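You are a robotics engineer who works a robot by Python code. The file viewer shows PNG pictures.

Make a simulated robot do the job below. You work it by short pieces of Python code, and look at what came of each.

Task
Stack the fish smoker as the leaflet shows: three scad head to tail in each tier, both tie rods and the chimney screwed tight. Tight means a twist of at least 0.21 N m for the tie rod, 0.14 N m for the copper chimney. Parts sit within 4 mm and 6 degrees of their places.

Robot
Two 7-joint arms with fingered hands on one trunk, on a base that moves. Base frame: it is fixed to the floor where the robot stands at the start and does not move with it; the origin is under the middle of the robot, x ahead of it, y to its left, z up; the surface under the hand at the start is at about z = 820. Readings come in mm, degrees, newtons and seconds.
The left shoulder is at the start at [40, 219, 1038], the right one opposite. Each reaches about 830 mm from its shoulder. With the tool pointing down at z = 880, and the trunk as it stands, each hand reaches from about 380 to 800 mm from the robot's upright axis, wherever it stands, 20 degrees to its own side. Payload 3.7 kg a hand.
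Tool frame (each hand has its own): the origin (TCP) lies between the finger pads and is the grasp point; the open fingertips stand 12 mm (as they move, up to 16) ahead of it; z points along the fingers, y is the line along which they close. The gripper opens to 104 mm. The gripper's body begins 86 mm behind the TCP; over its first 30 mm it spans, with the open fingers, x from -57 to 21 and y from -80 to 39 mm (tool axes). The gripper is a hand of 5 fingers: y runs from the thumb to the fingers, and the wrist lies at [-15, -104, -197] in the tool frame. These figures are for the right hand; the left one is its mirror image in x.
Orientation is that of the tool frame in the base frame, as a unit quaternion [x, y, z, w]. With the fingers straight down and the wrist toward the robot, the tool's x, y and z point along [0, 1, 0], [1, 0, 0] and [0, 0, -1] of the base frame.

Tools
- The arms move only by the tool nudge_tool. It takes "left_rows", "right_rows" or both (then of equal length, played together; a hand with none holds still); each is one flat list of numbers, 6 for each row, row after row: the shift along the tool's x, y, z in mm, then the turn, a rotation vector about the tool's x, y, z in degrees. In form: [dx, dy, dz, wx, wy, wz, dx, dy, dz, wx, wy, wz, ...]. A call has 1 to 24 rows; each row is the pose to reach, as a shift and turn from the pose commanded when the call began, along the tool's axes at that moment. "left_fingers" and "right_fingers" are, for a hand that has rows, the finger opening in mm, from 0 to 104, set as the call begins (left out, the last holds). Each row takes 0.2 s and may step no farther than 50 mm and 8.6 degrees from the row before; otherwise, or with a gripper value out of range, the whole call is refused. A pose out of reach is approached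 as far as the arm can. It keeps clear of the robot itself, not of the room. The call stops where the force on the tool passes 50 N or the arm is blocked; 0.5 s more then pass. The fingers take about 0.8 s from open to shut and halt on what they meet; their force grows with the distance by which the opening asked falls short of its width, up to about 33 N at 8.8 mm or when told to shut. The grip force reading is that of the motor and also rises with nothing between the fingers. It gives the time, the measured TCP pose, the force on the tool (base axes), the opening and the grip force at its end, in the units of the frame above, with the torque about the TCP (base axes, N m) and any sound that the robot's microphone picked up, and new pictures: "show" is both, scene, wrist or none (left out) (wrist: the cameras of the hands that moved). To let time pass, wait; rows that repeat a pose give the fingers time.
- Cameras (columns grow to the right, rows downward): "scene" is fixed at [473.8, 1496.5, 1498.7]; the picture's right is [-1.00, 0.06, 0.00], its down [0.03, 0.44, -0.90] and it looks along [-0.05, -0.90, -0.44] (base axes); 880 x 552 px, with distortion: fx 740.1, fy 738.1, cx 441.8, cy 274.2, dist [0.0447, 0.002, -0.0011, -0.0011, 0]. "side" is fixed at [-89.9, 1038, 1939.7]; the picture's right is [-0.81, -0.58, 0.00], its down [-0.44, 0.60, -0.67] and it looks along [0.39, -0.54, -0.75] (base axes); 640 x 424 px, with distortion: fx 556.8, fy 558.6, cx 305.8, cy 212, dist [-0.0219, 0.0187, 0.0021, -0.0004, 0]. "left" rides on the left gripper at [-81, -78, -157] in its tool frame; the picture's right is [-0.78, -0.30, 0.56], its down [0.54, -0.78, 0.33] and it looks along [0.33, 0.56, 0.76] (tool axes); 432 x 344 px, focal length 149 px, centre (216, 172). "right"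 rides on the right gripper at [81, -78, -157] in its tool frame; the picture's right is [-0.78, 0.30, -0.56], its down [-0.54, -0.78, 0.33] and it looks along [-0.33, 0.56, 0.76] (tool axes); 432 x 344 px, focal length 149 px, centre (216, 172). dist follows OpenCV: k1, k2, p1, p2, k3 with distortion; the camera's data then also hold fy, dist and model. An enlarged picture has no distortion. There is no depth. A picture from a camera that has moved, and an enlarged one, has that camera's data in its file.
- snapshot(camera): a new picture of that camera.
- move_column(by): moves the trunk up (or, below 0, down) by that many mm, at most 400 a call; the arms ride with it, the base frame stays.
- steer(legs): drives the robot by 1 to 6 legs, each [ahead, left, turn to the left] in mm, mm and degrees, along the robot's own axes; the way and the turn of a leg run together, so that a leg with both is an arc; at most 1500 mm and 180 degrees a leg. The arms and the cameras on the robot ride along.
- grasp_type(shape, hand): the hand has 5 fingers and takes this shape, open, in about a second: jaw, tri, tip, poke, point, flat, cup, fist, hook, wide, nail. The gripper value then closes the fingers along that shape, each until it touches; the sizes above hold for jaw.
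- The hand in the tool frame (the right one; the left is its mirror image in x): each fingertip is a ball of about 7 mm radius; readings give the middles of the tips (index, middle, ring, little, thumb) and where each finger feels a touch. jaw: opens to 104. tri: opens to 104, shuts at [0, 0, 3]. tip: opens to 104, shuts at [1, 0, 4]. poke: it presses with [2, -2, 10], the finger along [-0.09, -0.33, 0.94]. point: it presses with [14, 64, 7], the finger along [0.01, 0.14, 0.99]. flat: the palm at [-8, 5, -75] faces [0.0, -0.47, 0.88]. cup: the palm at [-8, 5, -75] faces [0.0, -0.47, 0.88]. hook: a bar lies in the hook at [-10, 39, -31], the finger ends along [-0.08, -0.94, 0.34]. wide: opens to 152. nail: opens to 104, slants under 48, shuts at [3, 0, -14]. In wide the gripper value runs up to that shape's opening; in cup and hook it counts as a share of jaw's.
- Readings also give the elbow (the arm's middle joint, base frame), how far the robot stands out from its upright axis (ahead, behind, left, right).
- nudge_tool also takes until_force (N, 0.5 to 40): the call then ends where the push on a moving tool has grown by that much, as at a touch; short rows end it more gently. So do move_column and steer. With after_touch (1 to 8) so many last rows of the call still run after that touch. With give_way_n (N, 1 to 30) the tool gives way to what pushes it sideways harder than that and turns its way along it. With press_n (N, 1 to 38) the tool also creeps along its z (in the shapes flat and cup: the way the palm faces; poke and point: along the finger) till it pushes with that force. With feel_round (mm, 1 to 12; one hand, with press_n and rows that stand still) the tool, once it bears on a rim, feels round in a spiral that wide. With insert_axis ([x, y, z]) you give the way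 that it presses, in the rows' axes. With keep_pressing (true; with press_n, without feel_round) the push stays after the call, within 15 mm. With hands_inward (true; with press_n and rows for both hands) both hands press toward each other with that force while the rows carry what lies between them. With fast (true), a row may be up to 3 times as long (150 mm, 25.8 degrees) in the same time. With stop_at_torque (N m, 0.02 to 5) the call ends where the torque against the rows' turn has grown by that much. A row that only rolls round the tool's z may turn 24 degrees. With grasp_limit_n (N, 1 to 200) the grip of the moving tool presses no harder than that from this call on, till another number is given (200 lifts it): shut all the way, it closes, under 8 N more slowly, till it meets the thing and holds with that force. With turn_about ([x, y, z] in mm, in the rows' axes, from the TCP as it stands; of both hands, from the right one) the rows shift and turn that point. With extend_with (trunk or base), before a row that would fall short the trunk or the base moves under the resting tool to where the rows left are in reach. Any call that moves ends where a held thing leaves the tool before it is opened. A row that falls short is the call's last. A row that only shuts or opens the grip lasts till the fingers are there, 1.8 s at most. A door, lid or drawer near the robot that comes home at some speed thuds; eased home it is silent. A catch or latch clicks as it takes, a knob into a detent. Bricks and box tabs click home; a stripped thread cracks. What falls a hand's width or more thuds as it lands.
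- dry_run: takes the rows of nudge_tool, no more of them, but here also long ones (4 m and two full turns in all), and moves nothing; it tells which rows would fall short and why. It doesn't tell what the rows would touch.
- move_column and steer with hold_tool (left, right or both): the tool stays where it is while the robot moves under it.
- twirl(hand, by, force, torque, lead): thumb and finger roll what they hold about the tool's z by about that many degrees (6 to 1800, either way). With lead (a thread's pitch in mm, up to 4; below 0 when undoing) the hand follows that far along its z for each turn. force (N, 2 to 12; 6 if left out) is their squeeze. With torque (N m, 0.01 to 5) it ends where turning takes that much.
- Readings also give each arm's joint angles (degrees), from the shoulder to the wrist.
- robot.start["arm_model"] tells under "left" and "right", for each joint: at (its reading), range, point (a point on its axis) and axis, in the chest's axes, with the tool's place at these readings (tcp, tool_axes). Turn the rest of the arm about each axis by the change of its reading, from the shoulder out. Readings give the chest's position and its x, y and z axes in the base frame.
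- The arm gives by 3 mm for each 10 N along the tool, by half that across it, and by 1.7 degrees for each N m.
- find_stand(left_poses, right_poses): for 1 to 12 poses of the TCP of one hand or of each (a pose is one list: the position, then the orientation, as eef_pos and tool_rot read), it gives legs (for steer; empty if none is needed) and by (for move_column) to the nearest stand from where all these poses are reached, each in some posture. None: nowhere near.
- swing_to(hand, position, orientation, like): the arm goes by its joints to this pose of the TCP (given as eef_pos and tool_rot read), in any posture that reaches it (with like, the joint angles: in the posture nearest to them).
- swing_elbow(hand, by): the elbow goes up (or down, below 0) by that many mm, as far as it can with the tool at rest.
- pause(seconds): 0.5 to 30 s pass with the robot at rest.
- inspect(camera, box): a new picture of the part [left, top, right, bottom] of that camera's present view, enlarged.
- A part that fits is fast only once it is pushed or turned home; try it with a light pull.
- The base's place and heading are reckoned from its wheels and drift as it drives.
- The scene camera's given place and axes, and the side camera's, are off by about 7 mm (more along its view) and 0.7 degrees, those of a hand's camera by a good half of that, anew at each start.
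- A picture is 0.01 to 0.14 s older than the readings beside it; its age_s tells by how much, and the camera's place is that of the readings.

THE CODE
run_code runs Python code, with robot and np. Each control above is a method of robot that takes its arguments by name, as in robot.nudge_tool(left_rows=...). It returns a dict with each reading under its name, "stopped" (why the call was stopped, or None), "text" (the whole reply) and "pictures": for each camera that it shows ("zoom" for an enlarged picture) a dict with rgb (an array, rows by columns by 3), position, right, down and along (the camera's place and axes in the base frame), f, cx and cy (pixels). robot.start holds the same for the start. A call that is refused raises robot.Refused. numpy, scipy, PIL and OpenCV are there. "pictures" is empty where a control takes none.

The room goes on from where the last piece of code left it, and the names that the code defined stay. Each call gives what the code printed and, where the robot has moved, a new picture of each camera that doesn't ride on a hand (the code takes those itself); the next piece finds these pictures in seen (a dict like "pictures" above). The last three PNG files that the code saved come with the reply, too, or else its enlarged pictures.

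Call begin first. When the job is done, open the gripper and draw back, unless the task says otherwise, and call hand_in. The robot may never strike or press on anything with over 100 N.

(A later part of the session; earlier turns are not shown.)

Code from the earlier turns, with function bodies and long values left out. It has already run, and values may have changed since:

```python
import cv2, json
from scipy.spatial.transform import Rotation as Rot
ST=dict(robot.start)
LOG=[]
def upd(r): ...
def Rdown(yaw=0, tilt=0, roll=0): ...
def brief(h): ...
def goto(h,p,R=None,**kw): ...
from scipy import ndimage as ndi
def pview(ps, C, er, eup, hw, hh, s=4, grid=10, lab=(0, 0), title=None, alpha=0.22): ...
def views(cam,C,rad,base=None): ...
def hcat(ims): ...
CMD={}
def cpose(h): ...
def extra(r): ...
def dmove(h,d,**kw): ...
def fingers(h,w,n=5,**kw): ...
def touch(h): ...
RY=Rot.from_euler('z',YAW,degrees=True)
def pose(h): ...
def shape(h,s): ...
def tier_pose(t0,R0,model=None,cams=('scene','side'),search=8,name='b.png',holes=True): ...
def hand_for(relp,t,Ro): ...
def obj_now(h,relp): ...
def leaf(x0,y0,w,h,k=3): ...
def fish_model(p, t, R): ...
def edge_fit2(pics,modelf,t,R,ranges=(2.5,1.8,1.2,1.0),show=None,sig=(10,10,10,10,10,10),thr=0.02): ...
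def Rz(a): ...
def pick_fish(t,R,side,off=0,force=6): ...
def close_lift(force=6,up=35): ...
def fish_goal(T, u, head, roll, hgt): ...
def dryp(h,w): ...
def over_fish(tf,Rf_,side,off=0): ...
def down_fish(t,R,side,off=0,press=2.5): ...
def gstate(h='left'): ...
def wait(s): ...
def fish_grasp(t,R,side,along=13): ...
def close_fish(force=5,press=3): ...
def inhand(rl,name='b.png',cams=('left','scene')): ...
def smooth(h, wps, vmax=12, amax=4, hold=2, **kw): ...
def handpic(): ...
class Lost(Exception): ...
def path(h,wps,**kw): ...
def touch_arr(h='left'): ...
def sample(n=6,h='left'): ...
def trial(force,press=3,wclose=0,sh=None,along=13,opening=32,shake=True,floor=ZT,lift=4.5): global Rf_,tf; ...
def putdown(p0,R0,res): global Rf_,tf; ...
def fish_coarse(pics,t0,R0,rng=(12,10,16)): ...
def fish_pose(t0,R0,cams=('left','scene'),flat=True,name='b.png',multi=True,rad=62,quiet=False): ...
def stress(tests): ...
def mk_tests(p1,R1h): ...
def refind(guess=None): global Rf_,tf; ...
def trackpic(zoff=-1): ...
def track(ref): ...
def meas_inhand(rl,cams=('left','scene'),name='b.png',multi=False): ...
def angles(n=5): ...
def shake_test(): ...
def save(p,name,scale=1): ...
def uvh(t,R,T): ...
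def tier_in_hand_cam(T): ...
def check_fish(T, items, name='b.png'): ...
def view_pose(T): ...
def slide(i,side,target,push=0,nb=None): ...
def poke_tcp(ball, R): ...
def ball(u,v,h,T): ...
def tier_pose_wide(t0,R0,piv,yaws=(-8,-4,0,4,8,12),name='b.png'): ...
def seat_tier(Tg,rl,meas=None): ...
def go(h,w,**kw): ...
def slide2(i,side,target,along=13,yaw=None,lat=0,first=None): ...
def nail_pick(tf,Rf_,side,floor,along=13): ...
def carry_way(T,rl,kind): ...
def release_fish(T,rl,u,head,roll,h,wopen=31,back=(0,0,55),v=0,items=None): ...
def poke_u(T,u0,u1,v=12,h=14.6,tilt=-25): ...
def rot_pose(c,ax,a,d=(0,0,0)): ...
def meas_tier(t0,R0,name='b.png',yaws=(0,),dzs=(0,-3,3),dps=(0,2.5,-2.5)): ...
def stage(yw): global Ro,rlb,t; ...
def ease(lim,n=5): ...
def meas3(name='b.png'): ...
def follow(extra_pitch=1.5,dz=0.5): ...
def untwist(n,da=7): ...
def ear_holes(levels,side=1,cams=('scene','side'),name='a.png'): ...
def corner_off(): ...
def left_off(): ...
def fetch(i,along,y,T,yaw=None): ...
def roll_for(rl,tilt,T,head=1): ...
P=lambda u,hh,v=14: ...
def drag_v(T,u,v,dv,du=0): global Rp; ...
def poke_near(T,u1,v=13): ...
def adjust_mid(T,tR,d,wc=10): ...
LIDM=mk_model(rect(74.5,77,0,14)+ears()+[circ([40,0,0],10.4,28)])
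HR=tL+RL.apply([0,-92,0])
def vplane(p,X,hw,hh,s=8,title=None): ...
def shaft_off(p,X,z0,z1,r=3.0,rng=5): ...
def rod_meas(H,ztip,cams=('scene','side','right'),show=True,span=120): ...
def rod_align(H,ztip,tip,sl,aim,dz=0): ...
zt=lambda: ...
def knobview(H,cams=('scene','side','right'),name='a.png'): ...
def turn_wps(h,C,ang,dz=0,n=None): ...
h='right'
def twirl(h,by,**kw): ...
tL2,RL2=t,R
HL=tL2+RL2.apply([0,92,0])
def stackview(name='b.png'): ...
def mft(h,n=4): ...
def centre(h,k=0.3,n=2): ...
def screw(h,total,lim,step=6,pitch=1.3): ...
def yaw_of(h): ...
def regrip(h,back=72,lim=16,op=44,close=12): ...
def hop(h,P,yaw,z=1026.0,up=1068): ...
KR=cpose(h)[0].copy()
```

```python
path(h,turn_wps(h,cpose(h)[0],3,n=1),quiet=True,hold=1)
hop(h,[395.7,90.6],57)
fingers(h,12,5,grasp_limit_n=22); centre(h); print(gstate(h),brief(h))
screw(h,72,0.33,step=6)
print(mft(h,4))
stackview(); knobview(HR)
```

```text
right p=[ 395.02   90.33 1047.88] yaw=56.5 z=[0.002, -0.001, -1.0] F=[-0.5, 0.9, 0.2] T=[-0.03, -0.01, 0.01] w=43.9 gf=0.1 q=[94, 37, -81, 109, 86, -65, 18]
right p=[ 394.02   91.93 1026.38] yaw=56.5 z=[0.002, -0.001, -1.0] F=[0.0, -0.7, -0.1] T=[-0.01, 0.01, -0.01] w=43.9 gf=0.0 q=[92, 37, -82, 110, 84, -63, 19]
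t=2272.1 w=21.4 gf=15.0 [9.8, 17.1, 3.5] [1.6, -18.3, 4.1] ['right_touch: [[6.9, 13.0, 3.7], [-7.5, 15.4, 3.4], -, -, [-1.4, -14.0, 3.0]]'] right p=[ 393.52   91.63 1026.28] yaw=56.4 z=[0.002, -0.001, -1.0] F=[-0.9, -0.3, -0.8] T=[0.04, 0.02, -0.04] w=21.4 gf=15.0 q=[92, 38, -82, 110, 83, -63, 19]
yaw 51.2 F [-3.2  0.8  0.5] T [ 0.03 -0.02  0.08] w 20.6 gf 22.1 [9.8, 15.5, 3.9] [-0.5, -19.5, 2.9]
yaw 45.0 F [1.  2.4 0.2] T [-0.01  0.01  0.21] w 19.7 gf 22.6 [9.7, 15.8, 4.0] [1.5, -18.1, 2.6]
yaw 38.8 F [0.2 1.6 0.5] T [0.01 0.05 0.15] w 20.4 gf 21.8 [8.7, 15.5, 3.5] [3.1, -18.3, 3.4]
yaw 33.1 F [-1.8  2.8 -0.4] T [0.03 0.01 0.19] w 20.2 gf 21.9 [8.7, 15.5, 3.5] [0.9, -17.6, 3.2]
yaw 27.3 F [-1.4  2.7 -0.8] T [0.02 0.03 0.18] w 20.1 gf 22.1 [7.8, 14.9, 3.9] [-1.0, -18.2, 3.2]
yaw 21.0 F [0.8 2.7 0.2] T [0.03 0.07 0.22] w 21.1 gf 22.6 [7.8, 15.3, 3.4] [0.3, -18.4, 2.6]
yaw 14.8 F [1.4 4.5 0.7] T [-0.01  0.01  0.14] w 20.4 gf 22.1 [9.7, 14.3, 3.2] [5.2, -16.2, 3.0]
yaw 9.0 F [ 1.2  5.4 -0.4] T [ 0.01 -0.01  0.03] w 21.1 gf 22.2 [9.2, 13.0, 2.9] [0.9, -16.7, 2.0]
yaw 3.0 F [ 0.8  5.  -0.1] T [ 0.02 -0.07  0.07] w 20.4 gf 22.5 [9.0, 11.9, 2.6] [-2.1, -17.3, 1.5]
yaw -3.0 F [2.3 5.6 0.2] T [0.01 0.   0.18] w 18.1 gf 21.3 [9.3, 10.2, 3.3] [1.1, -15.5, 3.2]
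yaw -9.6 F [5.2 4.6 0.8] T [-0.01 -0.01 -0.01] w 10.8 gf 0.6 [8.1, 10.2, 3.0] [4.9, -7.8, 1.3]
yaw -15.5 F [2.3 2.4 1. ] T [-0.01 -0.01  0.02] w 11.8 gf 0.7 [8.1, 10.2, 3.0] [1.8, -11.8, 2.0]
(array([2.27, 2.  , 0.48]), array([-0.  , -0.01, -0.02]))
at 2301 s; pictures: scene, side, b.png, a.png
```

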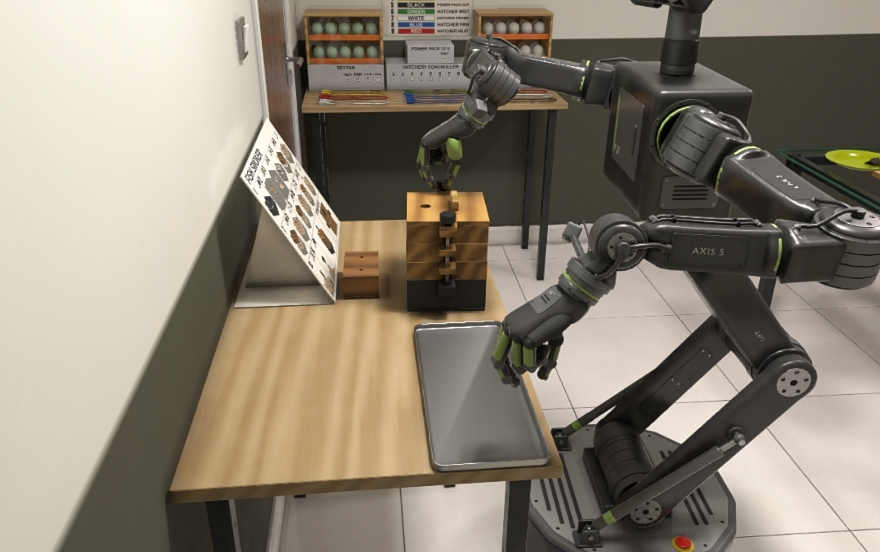

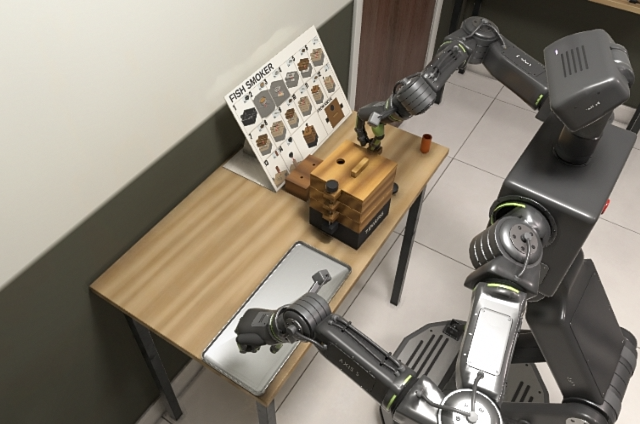

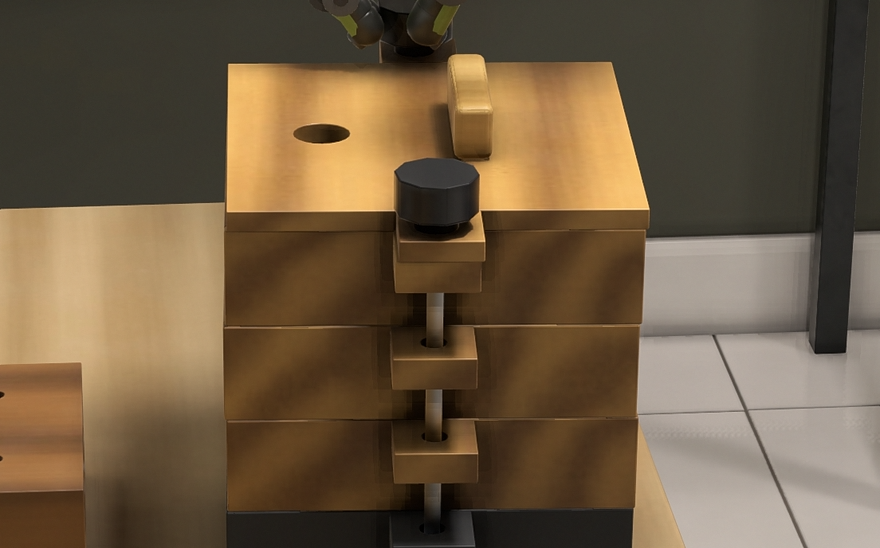

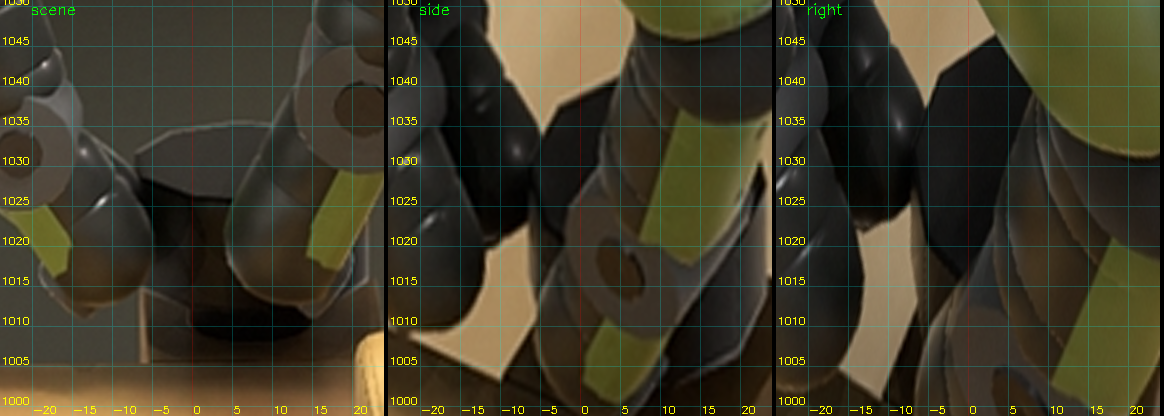

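```python
fingers(h,50,4,grasp_limit_n=16); print(brief(h))
r=dmove(h,[0,0,25],step=4,until_force=3)
dmove(h,[0,0,45],step=10,hold=1)
R0=RL2*Rot.from_euler('z',-4,degrees=True)
t,R=tier_pose(tL2+[-2,-4,0],R0,model=LIDM,search=8); print('lid shift',RY.inv().apply(t-tL2))
stackview('a.png')
```

```text
right p=[ 396.09  101.44 1025.78] yaw=-15.5 z=[0.004, 0.001, -1.0] F=[0.6, -0.2, -0.4] T=[-0.01, -0.01, 0.0] w=47.8 gf=0.1 q=[99, 18, -88, 111, 64, -102, 104]
right p=[ 395.99  101.44 1052.98] yaw=-15.5 z=[0.004, 0.001, -1.0] F=[-0.3, 0.4, 0.2] T=[0.03, -0.02, -0.03] w=47.8 gf=0.1 q=[104, 19, -90, 110, 68, -100, 104]
right p=[ 395.79  100.54 1095.78] yaw=-15.5 z=[0.004, 0.001, -1.0] F=[0.4, -0.2, -0.8] T=[0.0, -0.04, 0.02] w=47.8 gf=0.0 q=[111, 18, -89, 107, 75, -100, 101]
tier [ 389.25  179.56 1009.31] rot [-0.16 -0.15 -3.69] inl 0.71
lid shift [-2.24 -3.58 -0.44]
at 2306 s; pictures: scene, side, b.png, a.png
```

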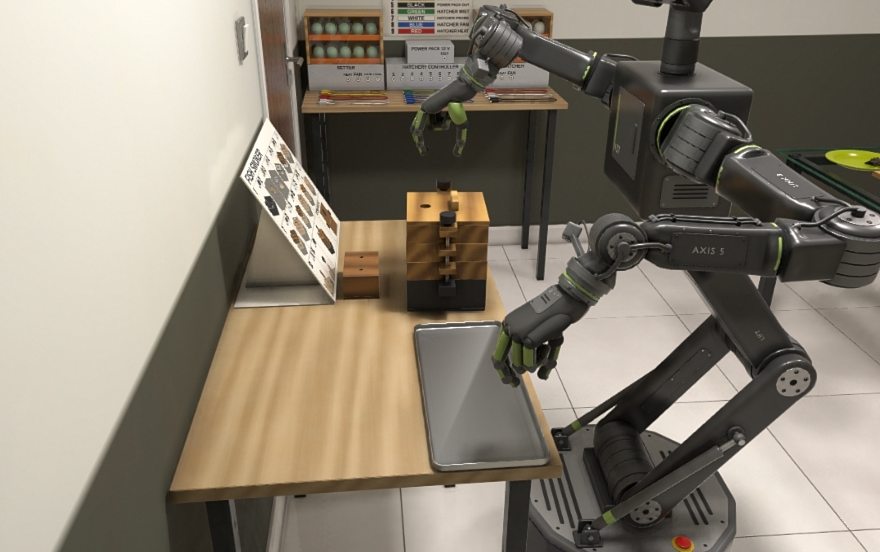

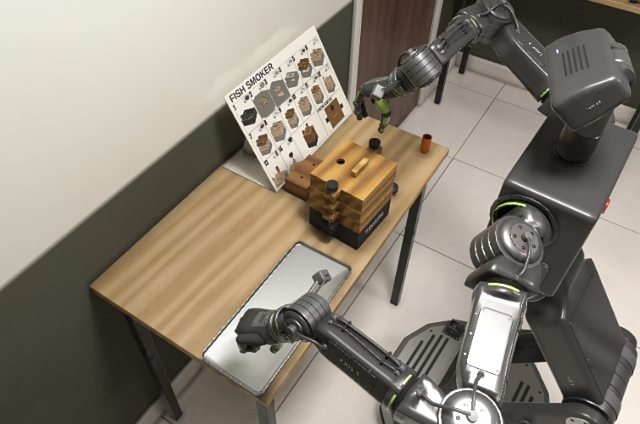

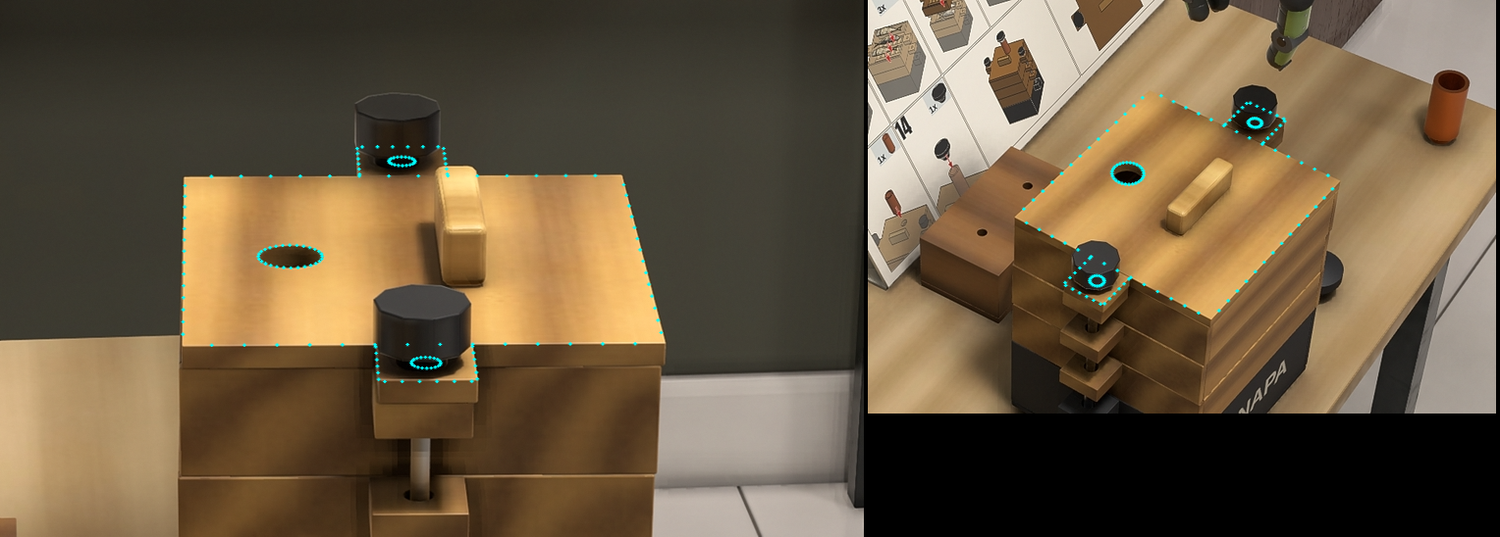

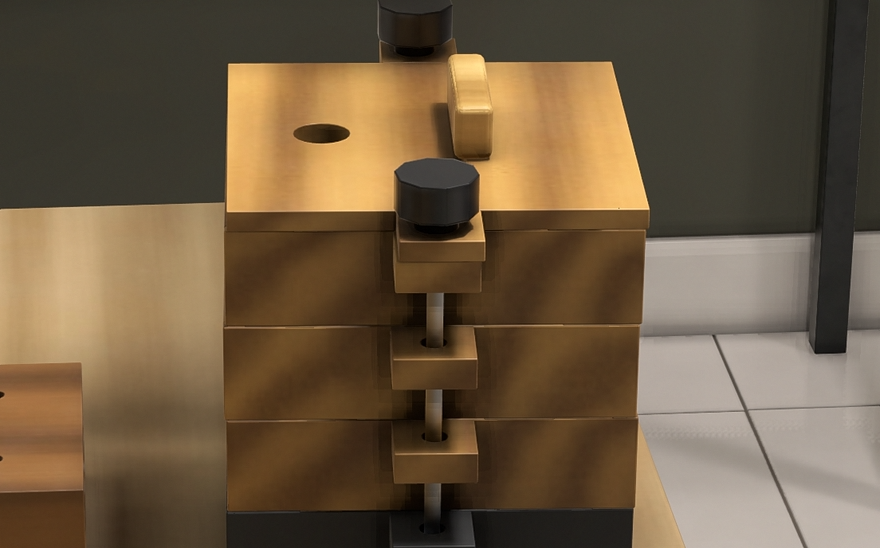

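```python
tL3,RL3=t,R
def knob_fit(X,cams=('scene','side','right'),s=10,name='a.png'):
    out=[];ims=[]
    for c in cams:
        p=views(c,X,28)[1]
        im=np.asarray(pview([p],X,np.array([1.,0,0]),np.array([0,1.,0]),24,24,s=s,grid=0)).astype(float)
        g=np.sqrt(ndi.gaussian_gradient_magnitude(np.log(im.mean(2)+8),2.0))
        def pts(cx,cy,a):
            P=[]
            for k in range(10):
                n=np.radians(a+36*k); e=np.array([np.cos(n),np.sin(n)]); f=np.array([-e[1],e[0]])
                P+=[np.array([cx,cy])+14.27*e+f*u for u in np.linspace(-4.2,4.2,7)]
            return np.array(P)
        def sc(v):
            P=pts(*v); return ndi.map_coordinates(g,[(24-P[:,1])*s,(P[:,0]+24)*s],order=1).mean()
        best=max(((cx,cy,a) for cx in np.arange(-4,4.1,0.5) for cy in np.arange(-4,4.1,0.5) for a in range(0,36,6)),key=sc)
        from scipy.optimize import minimize
        v=minimize(lambda v:-sc(v),best,method='Nelder-Mead',options=dict(initial_simplex=[best,np.add(best,[.3,0,0]),np.add(best,[0,.3,0]),np.add(best,[0,0,3])])).x
        print(c,(X[:2]+v[:2]).round(2),'flat normal %.1f'%(v[2]%36)); out.append([*(X[:2]+v[:2]),v[2]%36])
        vis=np.clip(255*(im/255)**0.6,0,255).astype(np.uint8).copy()
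        for q in pts(*v): cv2.circle(vis,(int((q[0]+24)*s),int((24-q[1])*s)),1,(0,255,255),-1)
        ims.append(vis)
    if name: save(hcat(ims),name)
    return np.array(out)
XR=tL3+RL3.apply([1.5,-92,0]); XR[2]=1028.9
XL=tL3+RL3.apply([1.5,92,0]); XL[2]=1028.8
go(h,[([XR[0],XR[1],1062],Rdown(45))],vmax=8,amax=5)
kr=knob_fit(XR); kl=knob_fit(XL,cams=('scene','side'),name='b.png')
```

```text
right p=[ 389.74   86.41 1061.08] yaw=45.0 z=[-0.003, -0.007, -1.0] F=[1.0, 0.7, 0.2] T=[0.0, -0.01, 0.02] w=47.8 gf=0.0 q=[99, 37, -83, 113, 82, -67, 35]
scene [389.39  85.75] flat normal 2.1
side [389.46  87.56] flat normal 4.0
right [391.06  87.17] flat normal 4.5
scene [392.21 270.97] flat normal 8.4
side [392.19 271.66] flat normal 8.2
at 2310 s; pictures: scene, side, a.png, b.png
```

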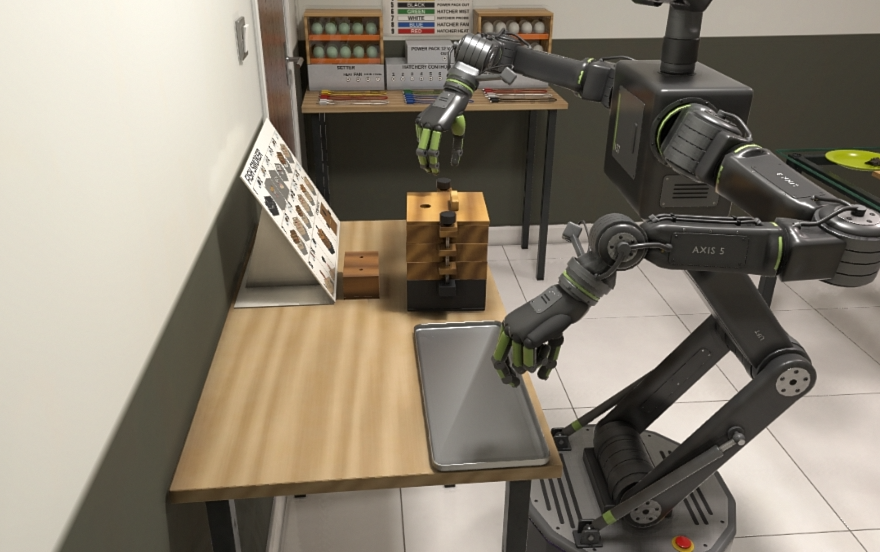

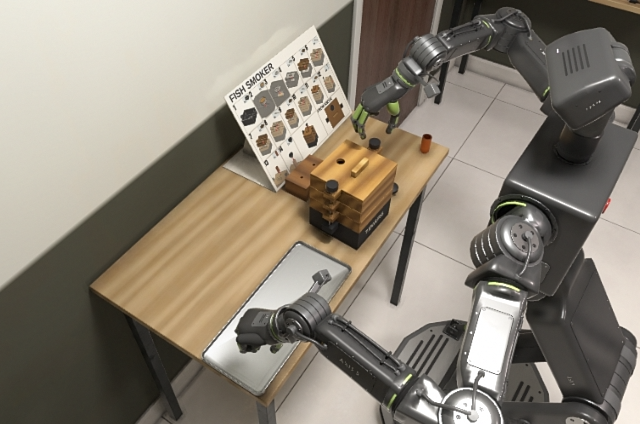

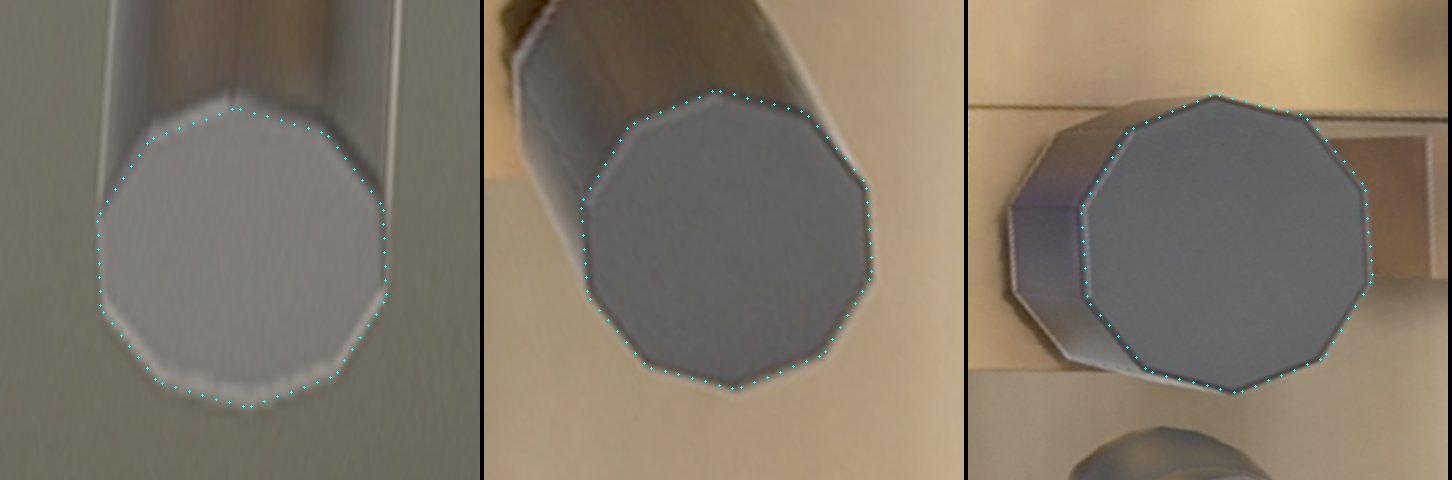

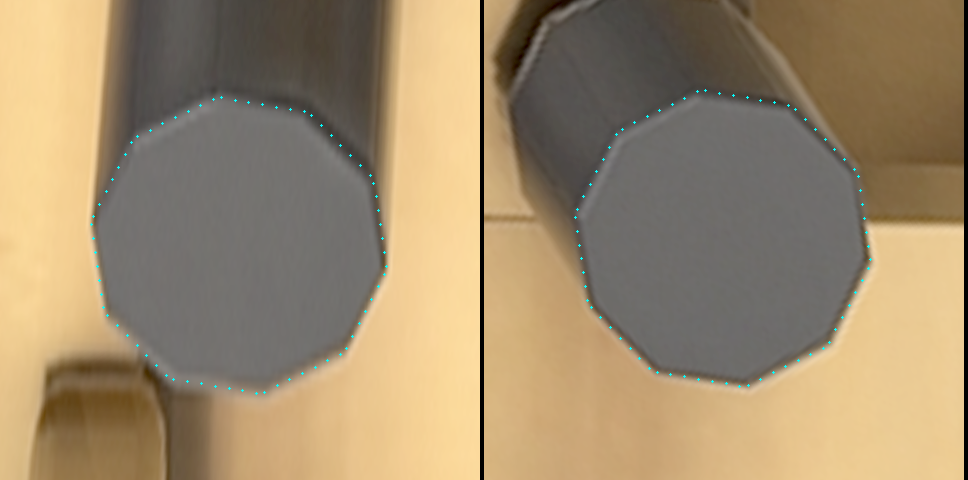

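```python
L='left'
shape(L,'poke'); print(ST['left_fingertips'], brief(L))
Rl=Rdown(-45)
PL=np.array([392.2,271.5,1028.8])-Rl.apply([-2,-2,10])
p0,R0=cpose(L)
w=[([p0[0]+20,p0[1]-20,1085],R0),([390,400,1085],Rl),(PL+[0,0,45],Rl),(PL+[0,0,20],Rl)]
print(dryp(L,w))
go(L,w,vmax=16,amax=4)
knobview(np.array([392.2,271.5,1020]),cams=('scene','side','left'))
```

```text
[[-1.3, 5.2, 4.5], [9.6, -3.6, -42.3], [24.6, -7.7, -53.1], [38.3, -8.2, -55.5], [-12.5, -0.2, -37.8]] left p=[300.8  640.51 930.98] yaw=10.3 z=[-0.004, 0.001, -1.0] F=[0.1, -0.2, 0.6] T=[0.0, 0.01, -0.01] w=0.0 gf=0.2 q=[114, 109, -114, 113, 71, -57, 19]
every row is in reach
left p=[ 395.29  271.74 1058.98] yaw=-44.5 z=[-0.004, 0.0, -1.0] F=[0.4, -0.3, -0.7] T=[0.0, 0.01, 0.05] w=0.0 gf=0.0 q=[114, 56, -101, 115, 97, -57, 15]
at 2322 s; pictures: scene, side, a.png
```

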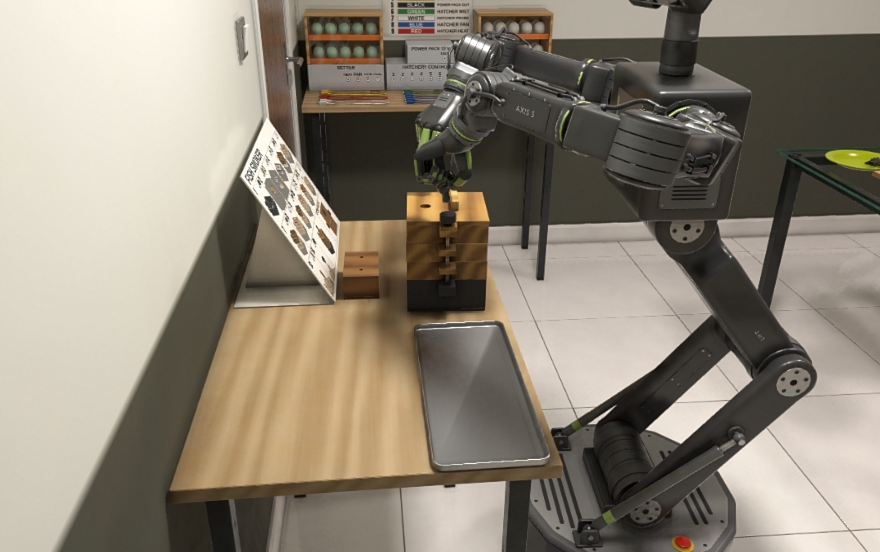

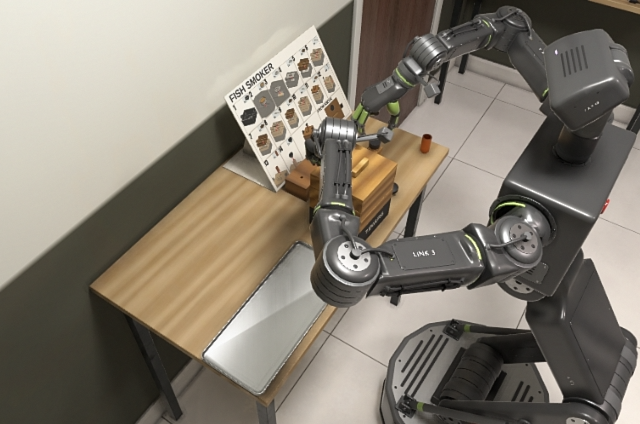

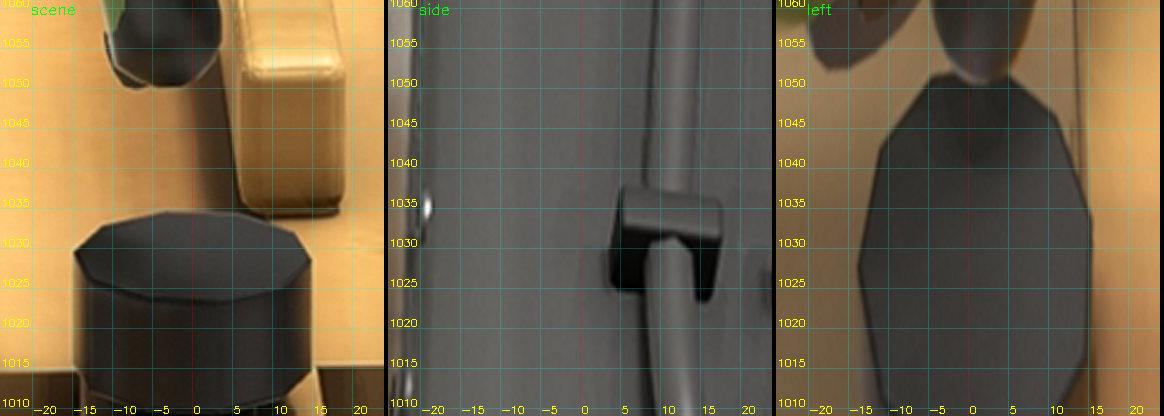

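```python
PL=np.array([392.2,271.5,1028.8])-Rl.apply([-1.3,4.5,11.5])
goto(L,PL+[0,0,6],Rl,step=4,until_force=3)
r=goto(L,PL+[0,0,-8],Rl,step=1,until_force=9); print(mft(L,2))
fingers(h,44,3)
goto(h,[388.8,86.8,1048],Rdown(40),step=5,astep=3,quiet=True)
goto(h,[388.8,86.8,1026],Rdown(40),step=4,until_force=3)
fingers(h,12,6,grasp_limit_n=18); print(gstate(h),brief(h)); print(mft(h,3), mft(L,1))
knobview(np.array([389.4,87.5,1009.7]),cams=('scene','side','right'))
```

```text
left p=[ 390.17  275.82 1045.58] yaw=-45.1 z=[-0.01, 0.002, -1.0] F=[-0.8, -0.8, 1.3] T=[0.01, 0.05, 0.01] w=0.0 gf=0.1 q=[113, 58, -101, 116, 95, -56, 15]
  > stopped in row 14 (left hand): the force on the tool changed by as much as was asked; the commanded pose now lies on the row's line, as far along as the tool got
STOPPED: stopped in row 14 (left hand): the force on the tool changed by as much as was asked; the commanded pose now lies on the row's line, as far along as the tool got
left p=[ 392.07  275.92 1039.08] yaw=-45.0 z=[0.007, -0.001, -1.0] F=[0.3, -0.5, 1.7] T=[-0.01, -0.02, 0.0] w=0.0 gf=0.0 q=[111, 58, -102, 117, 92, -54, 16]
(array([-0.5 ,  0.65,  1.85]), array([ 0.01,  0.04, -0.01]))
right p=[ 388.74   86.51 1025.98] yaw=40.1 z=[-0.003, -0.001, -1.0] F=[0.9, -0.1, 0.3] T=[0.01, -0.05, -0.01] w=43.6 gf=0.0 q=[97, 37, -87, 116, 73, -66, 44]
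t=2333.3 w=20.3 gf=18.1 [10.1, 17.0, 4.3] [0.8, -18.2, 3.2] ['right_touch: [[7.1, 13.7, 3.9], [-7.1, 14.2, 2.8], -, -, [0.8, -15.4, 4.0]]'] right p=[ 388.54   86.71 1025.68] yaw=40.1 z=[-0.003, -0.001, -1.0] F=[-1.2, 0.8, 0.2] T=[-0.01, -0.02, 0.05] w=20.3 gf=18.1 q=[97, 37, -87, 116, 73, -66, 44]
(array([-1.67,  0.13,  0.43]), array([ 0.01,  0.  , -0.01])) (array([0. , 0.4, 0.2]), array([-0.02,  0.02,  0.01]))
at 2335 s; pictures: scene, side, a.png
```

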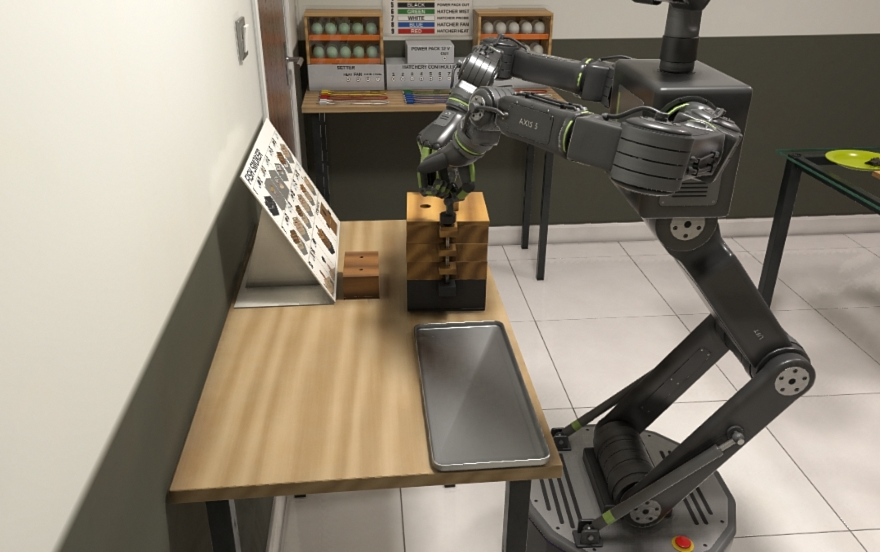

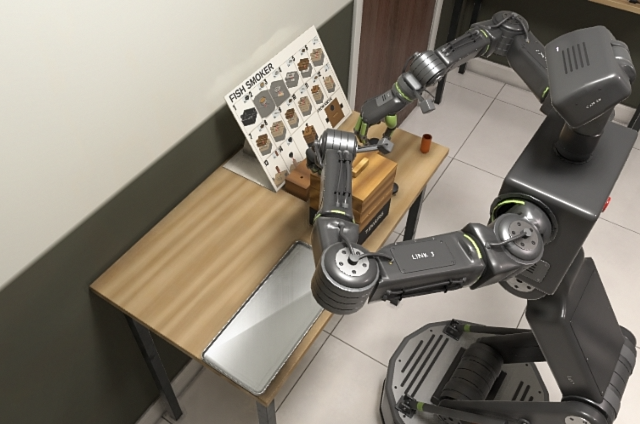

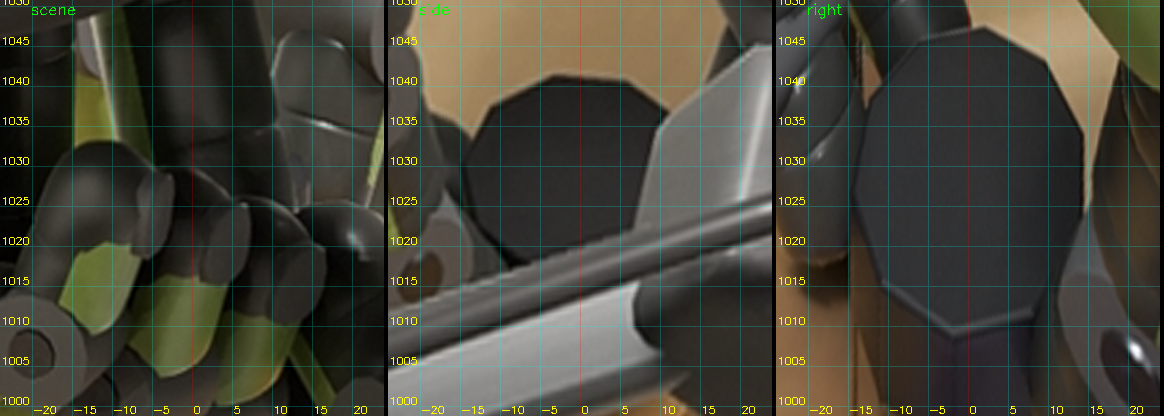

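```python
try:
    r=upd(robot.nudge_tool(left_rows=[0.]*6*8,press_n=12,keep_pressing=True,insert_axis=[0,0,1]))
    LOG.append(r['text']); extra(r); CMD.pop(L,None)
except robot.Refused as e: print('refused',e)
print(brief(L),touch(L)); print(mft(L,2),mft(h,2))
```

```text
left p=[ 390.38  274.62 1038.98] yaw=-45.0 z=[0.007, -0.006, -1.0] F=[-1.4, 1.2, 12.4] T=[-0.07, 0.04, -0.01] w=0.0 gf=0.1 q=[110, 58, -102, 117, 92, -54, 16] ['left_touch: [[-5.5, 1.4, 9.4], -, -, -, -]']
(array([ 1.65, -1.1 , 11.15]), array([-0.06,  0.03,  0.  ])) (array([-0.8,  1.8, -0.2]), array([-0.01, -0.01,  0.  ]))
at 2340 s; pictures: scene, side
```

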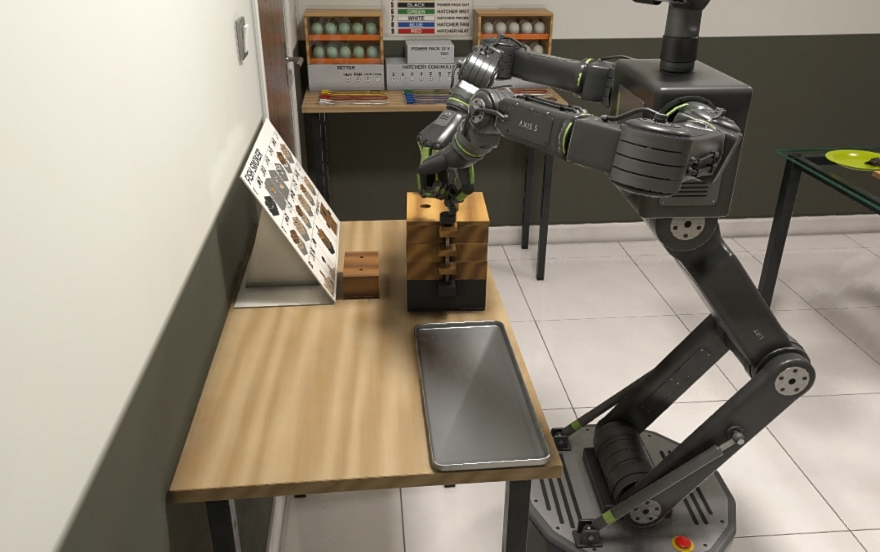

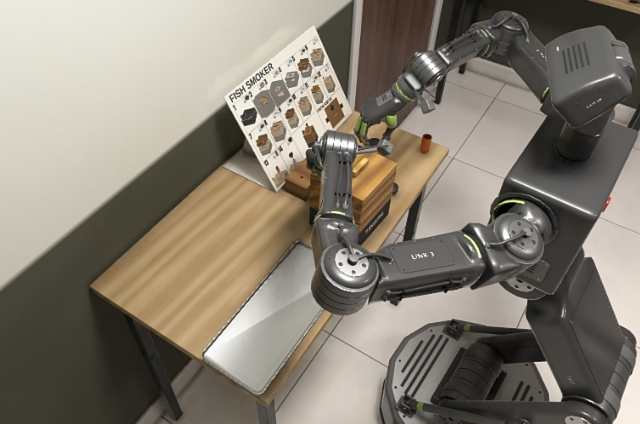

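```python
def screw2(h,total,lim,step=6,pitch=1.0,fmax=5.5):
    done=0
    while done<total-1e-6:
        r=path(h,turn_wps(h,cpose(h)[0],-step,dz=-pitch*step/360,n=2),astep=6,hold=1,quiet=True,stop_at_torque=0.25); done+=step
        F,T=mft(h,2); M=pose(h)[1].as_matrix()
        print('yaw %.1f'%np.degrees(np.arctan2(M[1,1],M[0,1])),'F',F.round(1),'T',T.round(3),'w',ST[h+'_gripper_width'],'gf',ST[h+'_finger_force'],ST[h+'_fingertips'][0],ST[h+'_fingertips'][4],'FL',ST['left_wrist_force'])
        if T[2]>lim or r['stopped']: return 'torque'
        if np.linalg.norm(F[:2])>fmax or abs(ST[h+'_fingertips'][4][0])>3.5: return 'side'
    return None
print(screw2(h,36,0.33))
kr=knob_fit(np.array([389.4,87.5,1028.9]),cams=('right',))
```

```text
yaw 34.2 F [-2.4  3.2  0. ] T [ 0.04 -0.02  0.16] w 20.1 gf 17.9 [9.3, 16.9, 4.3] [-1.0, -19.2, 2.8] FL [0.5, -0.7, 11.9]
yaw 28.4 F [-1.5  2.3 -0.2] T [ 0.04 -0.03  0.23] w 20.0 gf 17.8 [9.0, 16.0, 4.2] [-1.4, -19.0, 2.6] FL [-0.4, -0.6, 11.7]
yaw 22.6 F [ 1.   2.4 -0.1] T [ 0.01 -0.01  0.21] w 20.0 gf 18.1 [9.0, 17.1, 3.5] [-0.7, -20.8, 2.9] FL [1.3, -3.5, 11.6]
yaw 16.3 F [ 0.6  3.5 -0.2] T [ 0.03 -0.01  0.21] w 20.1 gf 18.4 [9.0, 17.1, 3.5] [1.3, -19.5, 3.5] FL [1.1, -2.5, 11.8]
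yaw 10.5 F [ 1.2  3.8 -0.3] T [ 0.03 -0.01  0.24] w 20.4 gf 18.1 [9.0, 17.1, 3.5] [0.5, -19.2, 3.2] FL [1.2, -2.5, 11.1]
yaw 4.3 F [ 1.5  1.5 -0.2] T [ 0.02 -0.02  0.28] w 20.5 gf 18.2 [9.3, 16.4, 4.1] [0.5, -19.2, 3.2] FL [0.2, -1.6, 12.7]
None
right [390.99  86.75] flat normal 15.6
at 2351 s; pictures: scene, side, a.png
```

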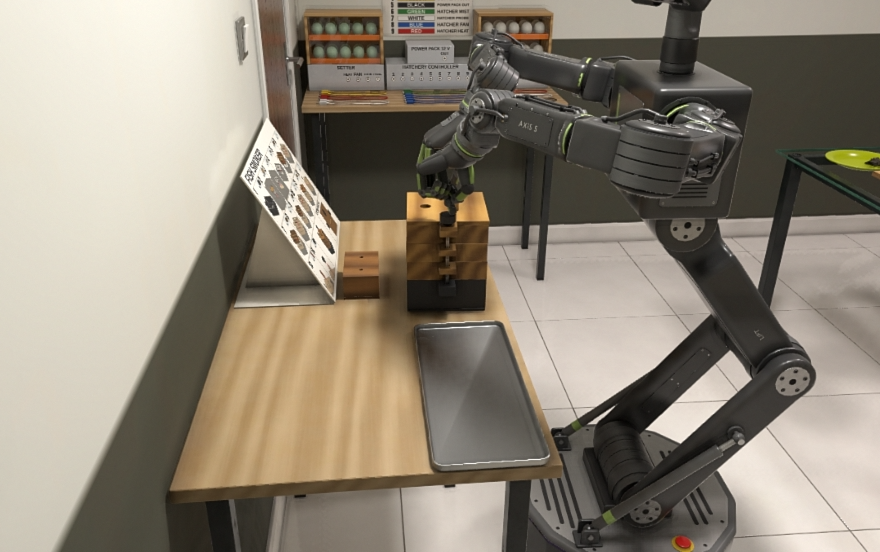

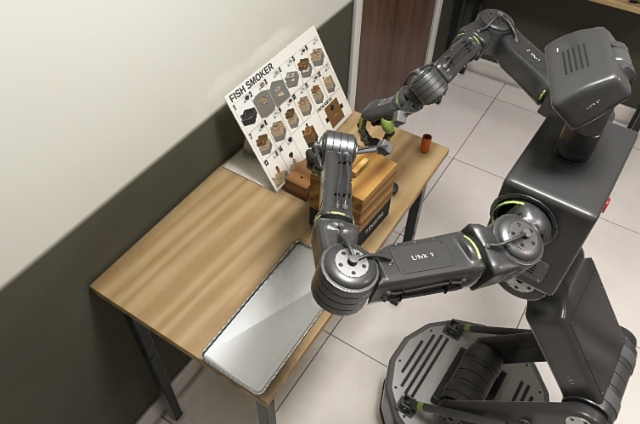

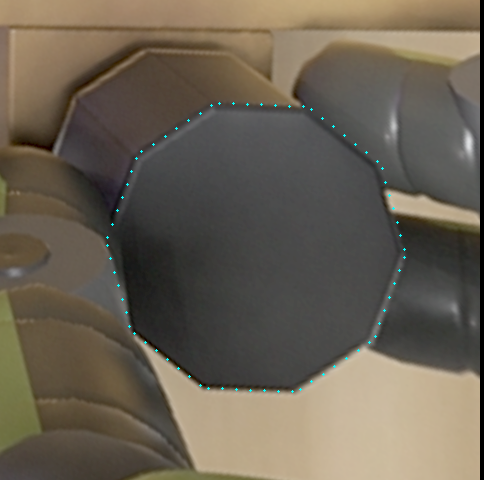

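```python
def regrip2(h,P,yaw,lim=18,z=1026,op=44,close=12):
    path(h,turn_wps(h,cpose(h)[0],6,n=1),quiet=True,hold=1)
    fingers(h,op,3)
    goto(h,[P[0],P[1],z],Rdown(yaw),astep=7,hold=2,quiet=True)
    fingers(h,close,6,grasp_limit_n=lim); print('regrip',gstate(h),brief(h))
regrip2(h,[388.7,87.4],51.5)
print(screw2(h,48,0.33))
print(mft(h,4))
kr=knob_fit(np.array([389.4,87.5,1028.9]),cams=('right',))
```

```text
regrip t=2358.1 w=22.9 gf=12.7 [9.1, 18.0, 3.6] [-0.7, -20.3, 2.9] ['right_touch: [[7.0, 13.6, 3.8], [-7.1, 13.0, 3.3], -, -, [-0.2, -14.9, 1.6]]'] right p=[ 389.24   86.51 1027.28] yaw=51.2 z=[0.003, 0.001, -1.0] F=[0.6, -0.4, 0.4] T=[0.04, -0.01, 0.03] w=22.9 gf=12.7 q=[97, 38, -87, 113, 81, -61, 28]
yaw 45.4 F [-0.2  0.2 -0.4] T [ 0.01 -0.01  0.13] w 21.3 gf 17.9 [8.8, 16.8, 4.4] [-2.7, -19.2, 2.8] FL [1.1, -0.9, 12.2]
yaw 39.9 F [-0.3  2.1 -0. ] T [ 0.01 -0.03  0.2 ] w 21.3 gf 17.8 [9.0, 18.0, 3.1] [2.3, -19.6, 3.0] FL [-0.1, -1.6, 10.9]
yaw 33.6 F [-2.   2.2  0.2] T [-0.01 -0.01  0.25] w 21.1 gf 17.7 [9.1, 16.3, 2.8] [-0.3, -19.1, 2.9] FL [0.6, -1.4, 12.6]
yaw 27.7 F [-0.5  3.4 -0.4] T [0.01 0.01 0.22] w 20.6 gf 18.4 [9.1, 16.3, 2.8] [-1.0, -19.7, 2.9] FL [1.2, -1.0, 12.3]
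yaw 22.0 F [0.8 1.  2.4] T [0.03 0.01 0.29] w 20.7 gf 18.4 [9.1, 16.3, 2.8] [-1.0, -19.7, 2.9] FL [-0.3, -1.0, 12.7]
yaw 15.7 F [2.4 1.5 0.5] T [ 0.02 -0.01  0.29] w 21.3 gf 18.3 [9.3, 17.5, 3.6] [-0.1, -18.8, 3.5] FL [0.9, -0.4, 11.1]
yaw 9.6 F [ 2.9  1.3 -0.2] T [ 0.03 -0.03  0.26] w 21.6 gf 18.4 [9.3, 17.5, 3.6] [-0.1, -18.8, 3.5] FL [0.5, -0.3, 11.9]
yaw 4.0 F [ 0.6  1.6 -0.6] T [0.04 0.01 0.33] w 21.8 gf 17.7 [9.1, 16.8, 3.9] [1.1, -19.5, 3.8] FL [-0.1, -0.2, 12.3]
None
(array([ 0.85,  1.48, -0.07]), array([0.02, 0.01, 0.27]))
right [389.99  86.48] flat normal 29.2
at 2376 s; pictures: scene, side, a.png
```

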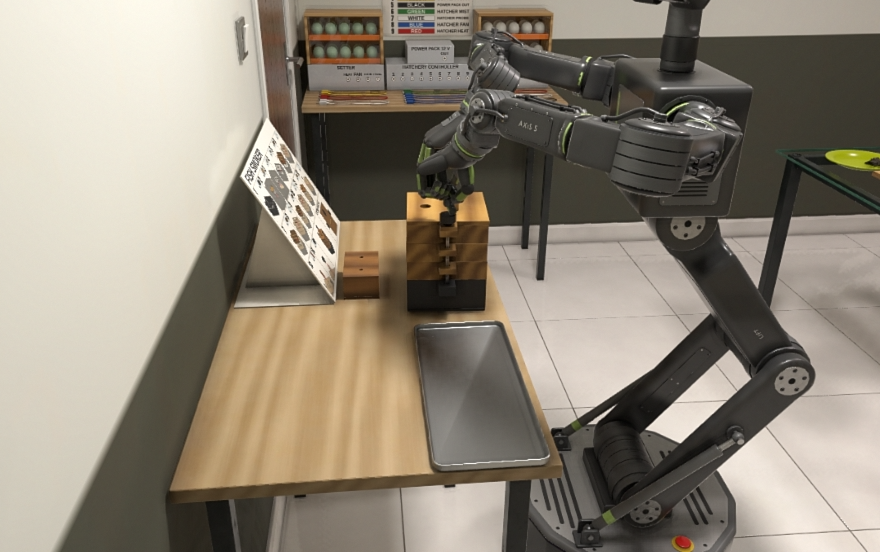

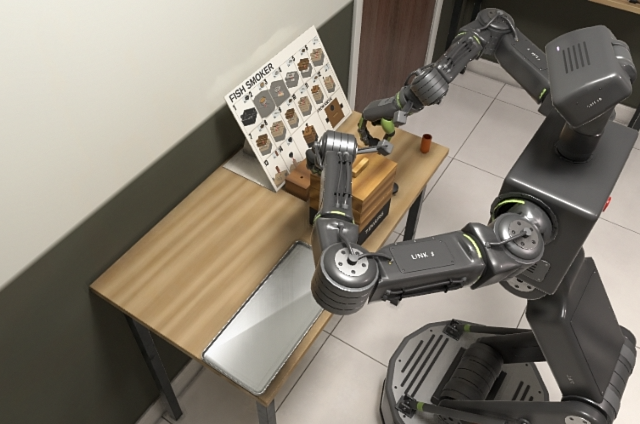

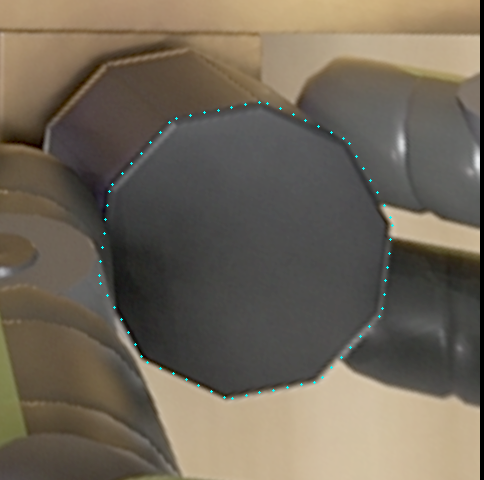

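```python
regrip2(h,[388.7,87.2],65,lim=21)
print(screw2(h,60,0.335))
print(mft(h,4))
kr=knob_fit(np.array([389.4,87.5,1028.9]),cams=('right',))
```

```text
regrip t=2382.7 w=21.0 gf=21.4 [8.8, 16.9, 4.4] [1.2, -20.1, 2.9] ['right_touch: [[5.7, 13.7, 3.5], [-6.9, 13.6, 3.9], -, -, [0.4, -14.5, 2.4]]'] right p=[ 388.73   88.01 1024.48] yaw=64.3 z=[-0.003, -0.003, -1.0] F=[-1.2, -0.4, 0.5] T=[-0.01, 0.02, -0.03] w=21.0 gf=21.4 q=[93, 38, -85, 109, 90, -59, 8]
yaw 59.0 F [-2.4  0.3  0. ] T [-0.01  0.01  0.07] w 20.5 gf 20.9 [8.8, 16.9, 4.4] [-1.0, -19.9, 3.0] FL [2.2, -0.7, 12.3]
yaw 53.0 F [-2.3  1.   0.2] T [0.02 0.03 0.27] w 20.5 gf 20.9 [8.4, 15.6, 4.3] [-1.7, -20.2, 2.6] FL [2.4, -0.7, 11.0]
yaw 46.9 F [-1.1 -0.4  0. ] T [0.01 0.01 0.3 ] w 20.4 gf 21.2 [7.5, 15.7, 3.9] [0.3, -19.5, 2.9] FL [3.0, -1.1, 11.7]
yaw 41.0 F [ 1.2 -0.7 -0.2] T [ 0.03 -0.01  0.31] w 20.4 gf 21.1 [8.6, 16.9, 4.3] [0.3, -19.5, 2.9] FL [1.1, 0.9, 11.3]
yaw 35.0 F [ 1.4 -0.5 -0. ] T [ 0.03 -0.03  0.32] w 20.3 gf 20.3 [8.6, 16.9, 4.3] [0.3, -19.5, 2.9] FL [1.6, -0.1, 13.9]
yaw 28.9 F [ 1.4 -0.2  0. ] T [ 0.02 -0.03  0.35] w 20.3 gf 20.8 [8.6, 16.9, 4.3] [-1.4, -20.1, 2.1] FL [1.8, 0.2, 13.3]
torque
(array([ 1.1 , -0.7 ,  0.07]), array([ 0.03, -0.05,  0.32]))
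right [390.33  86.35] flat normal 10.6
at 2396 s; pictures: scene, side, a.png
```

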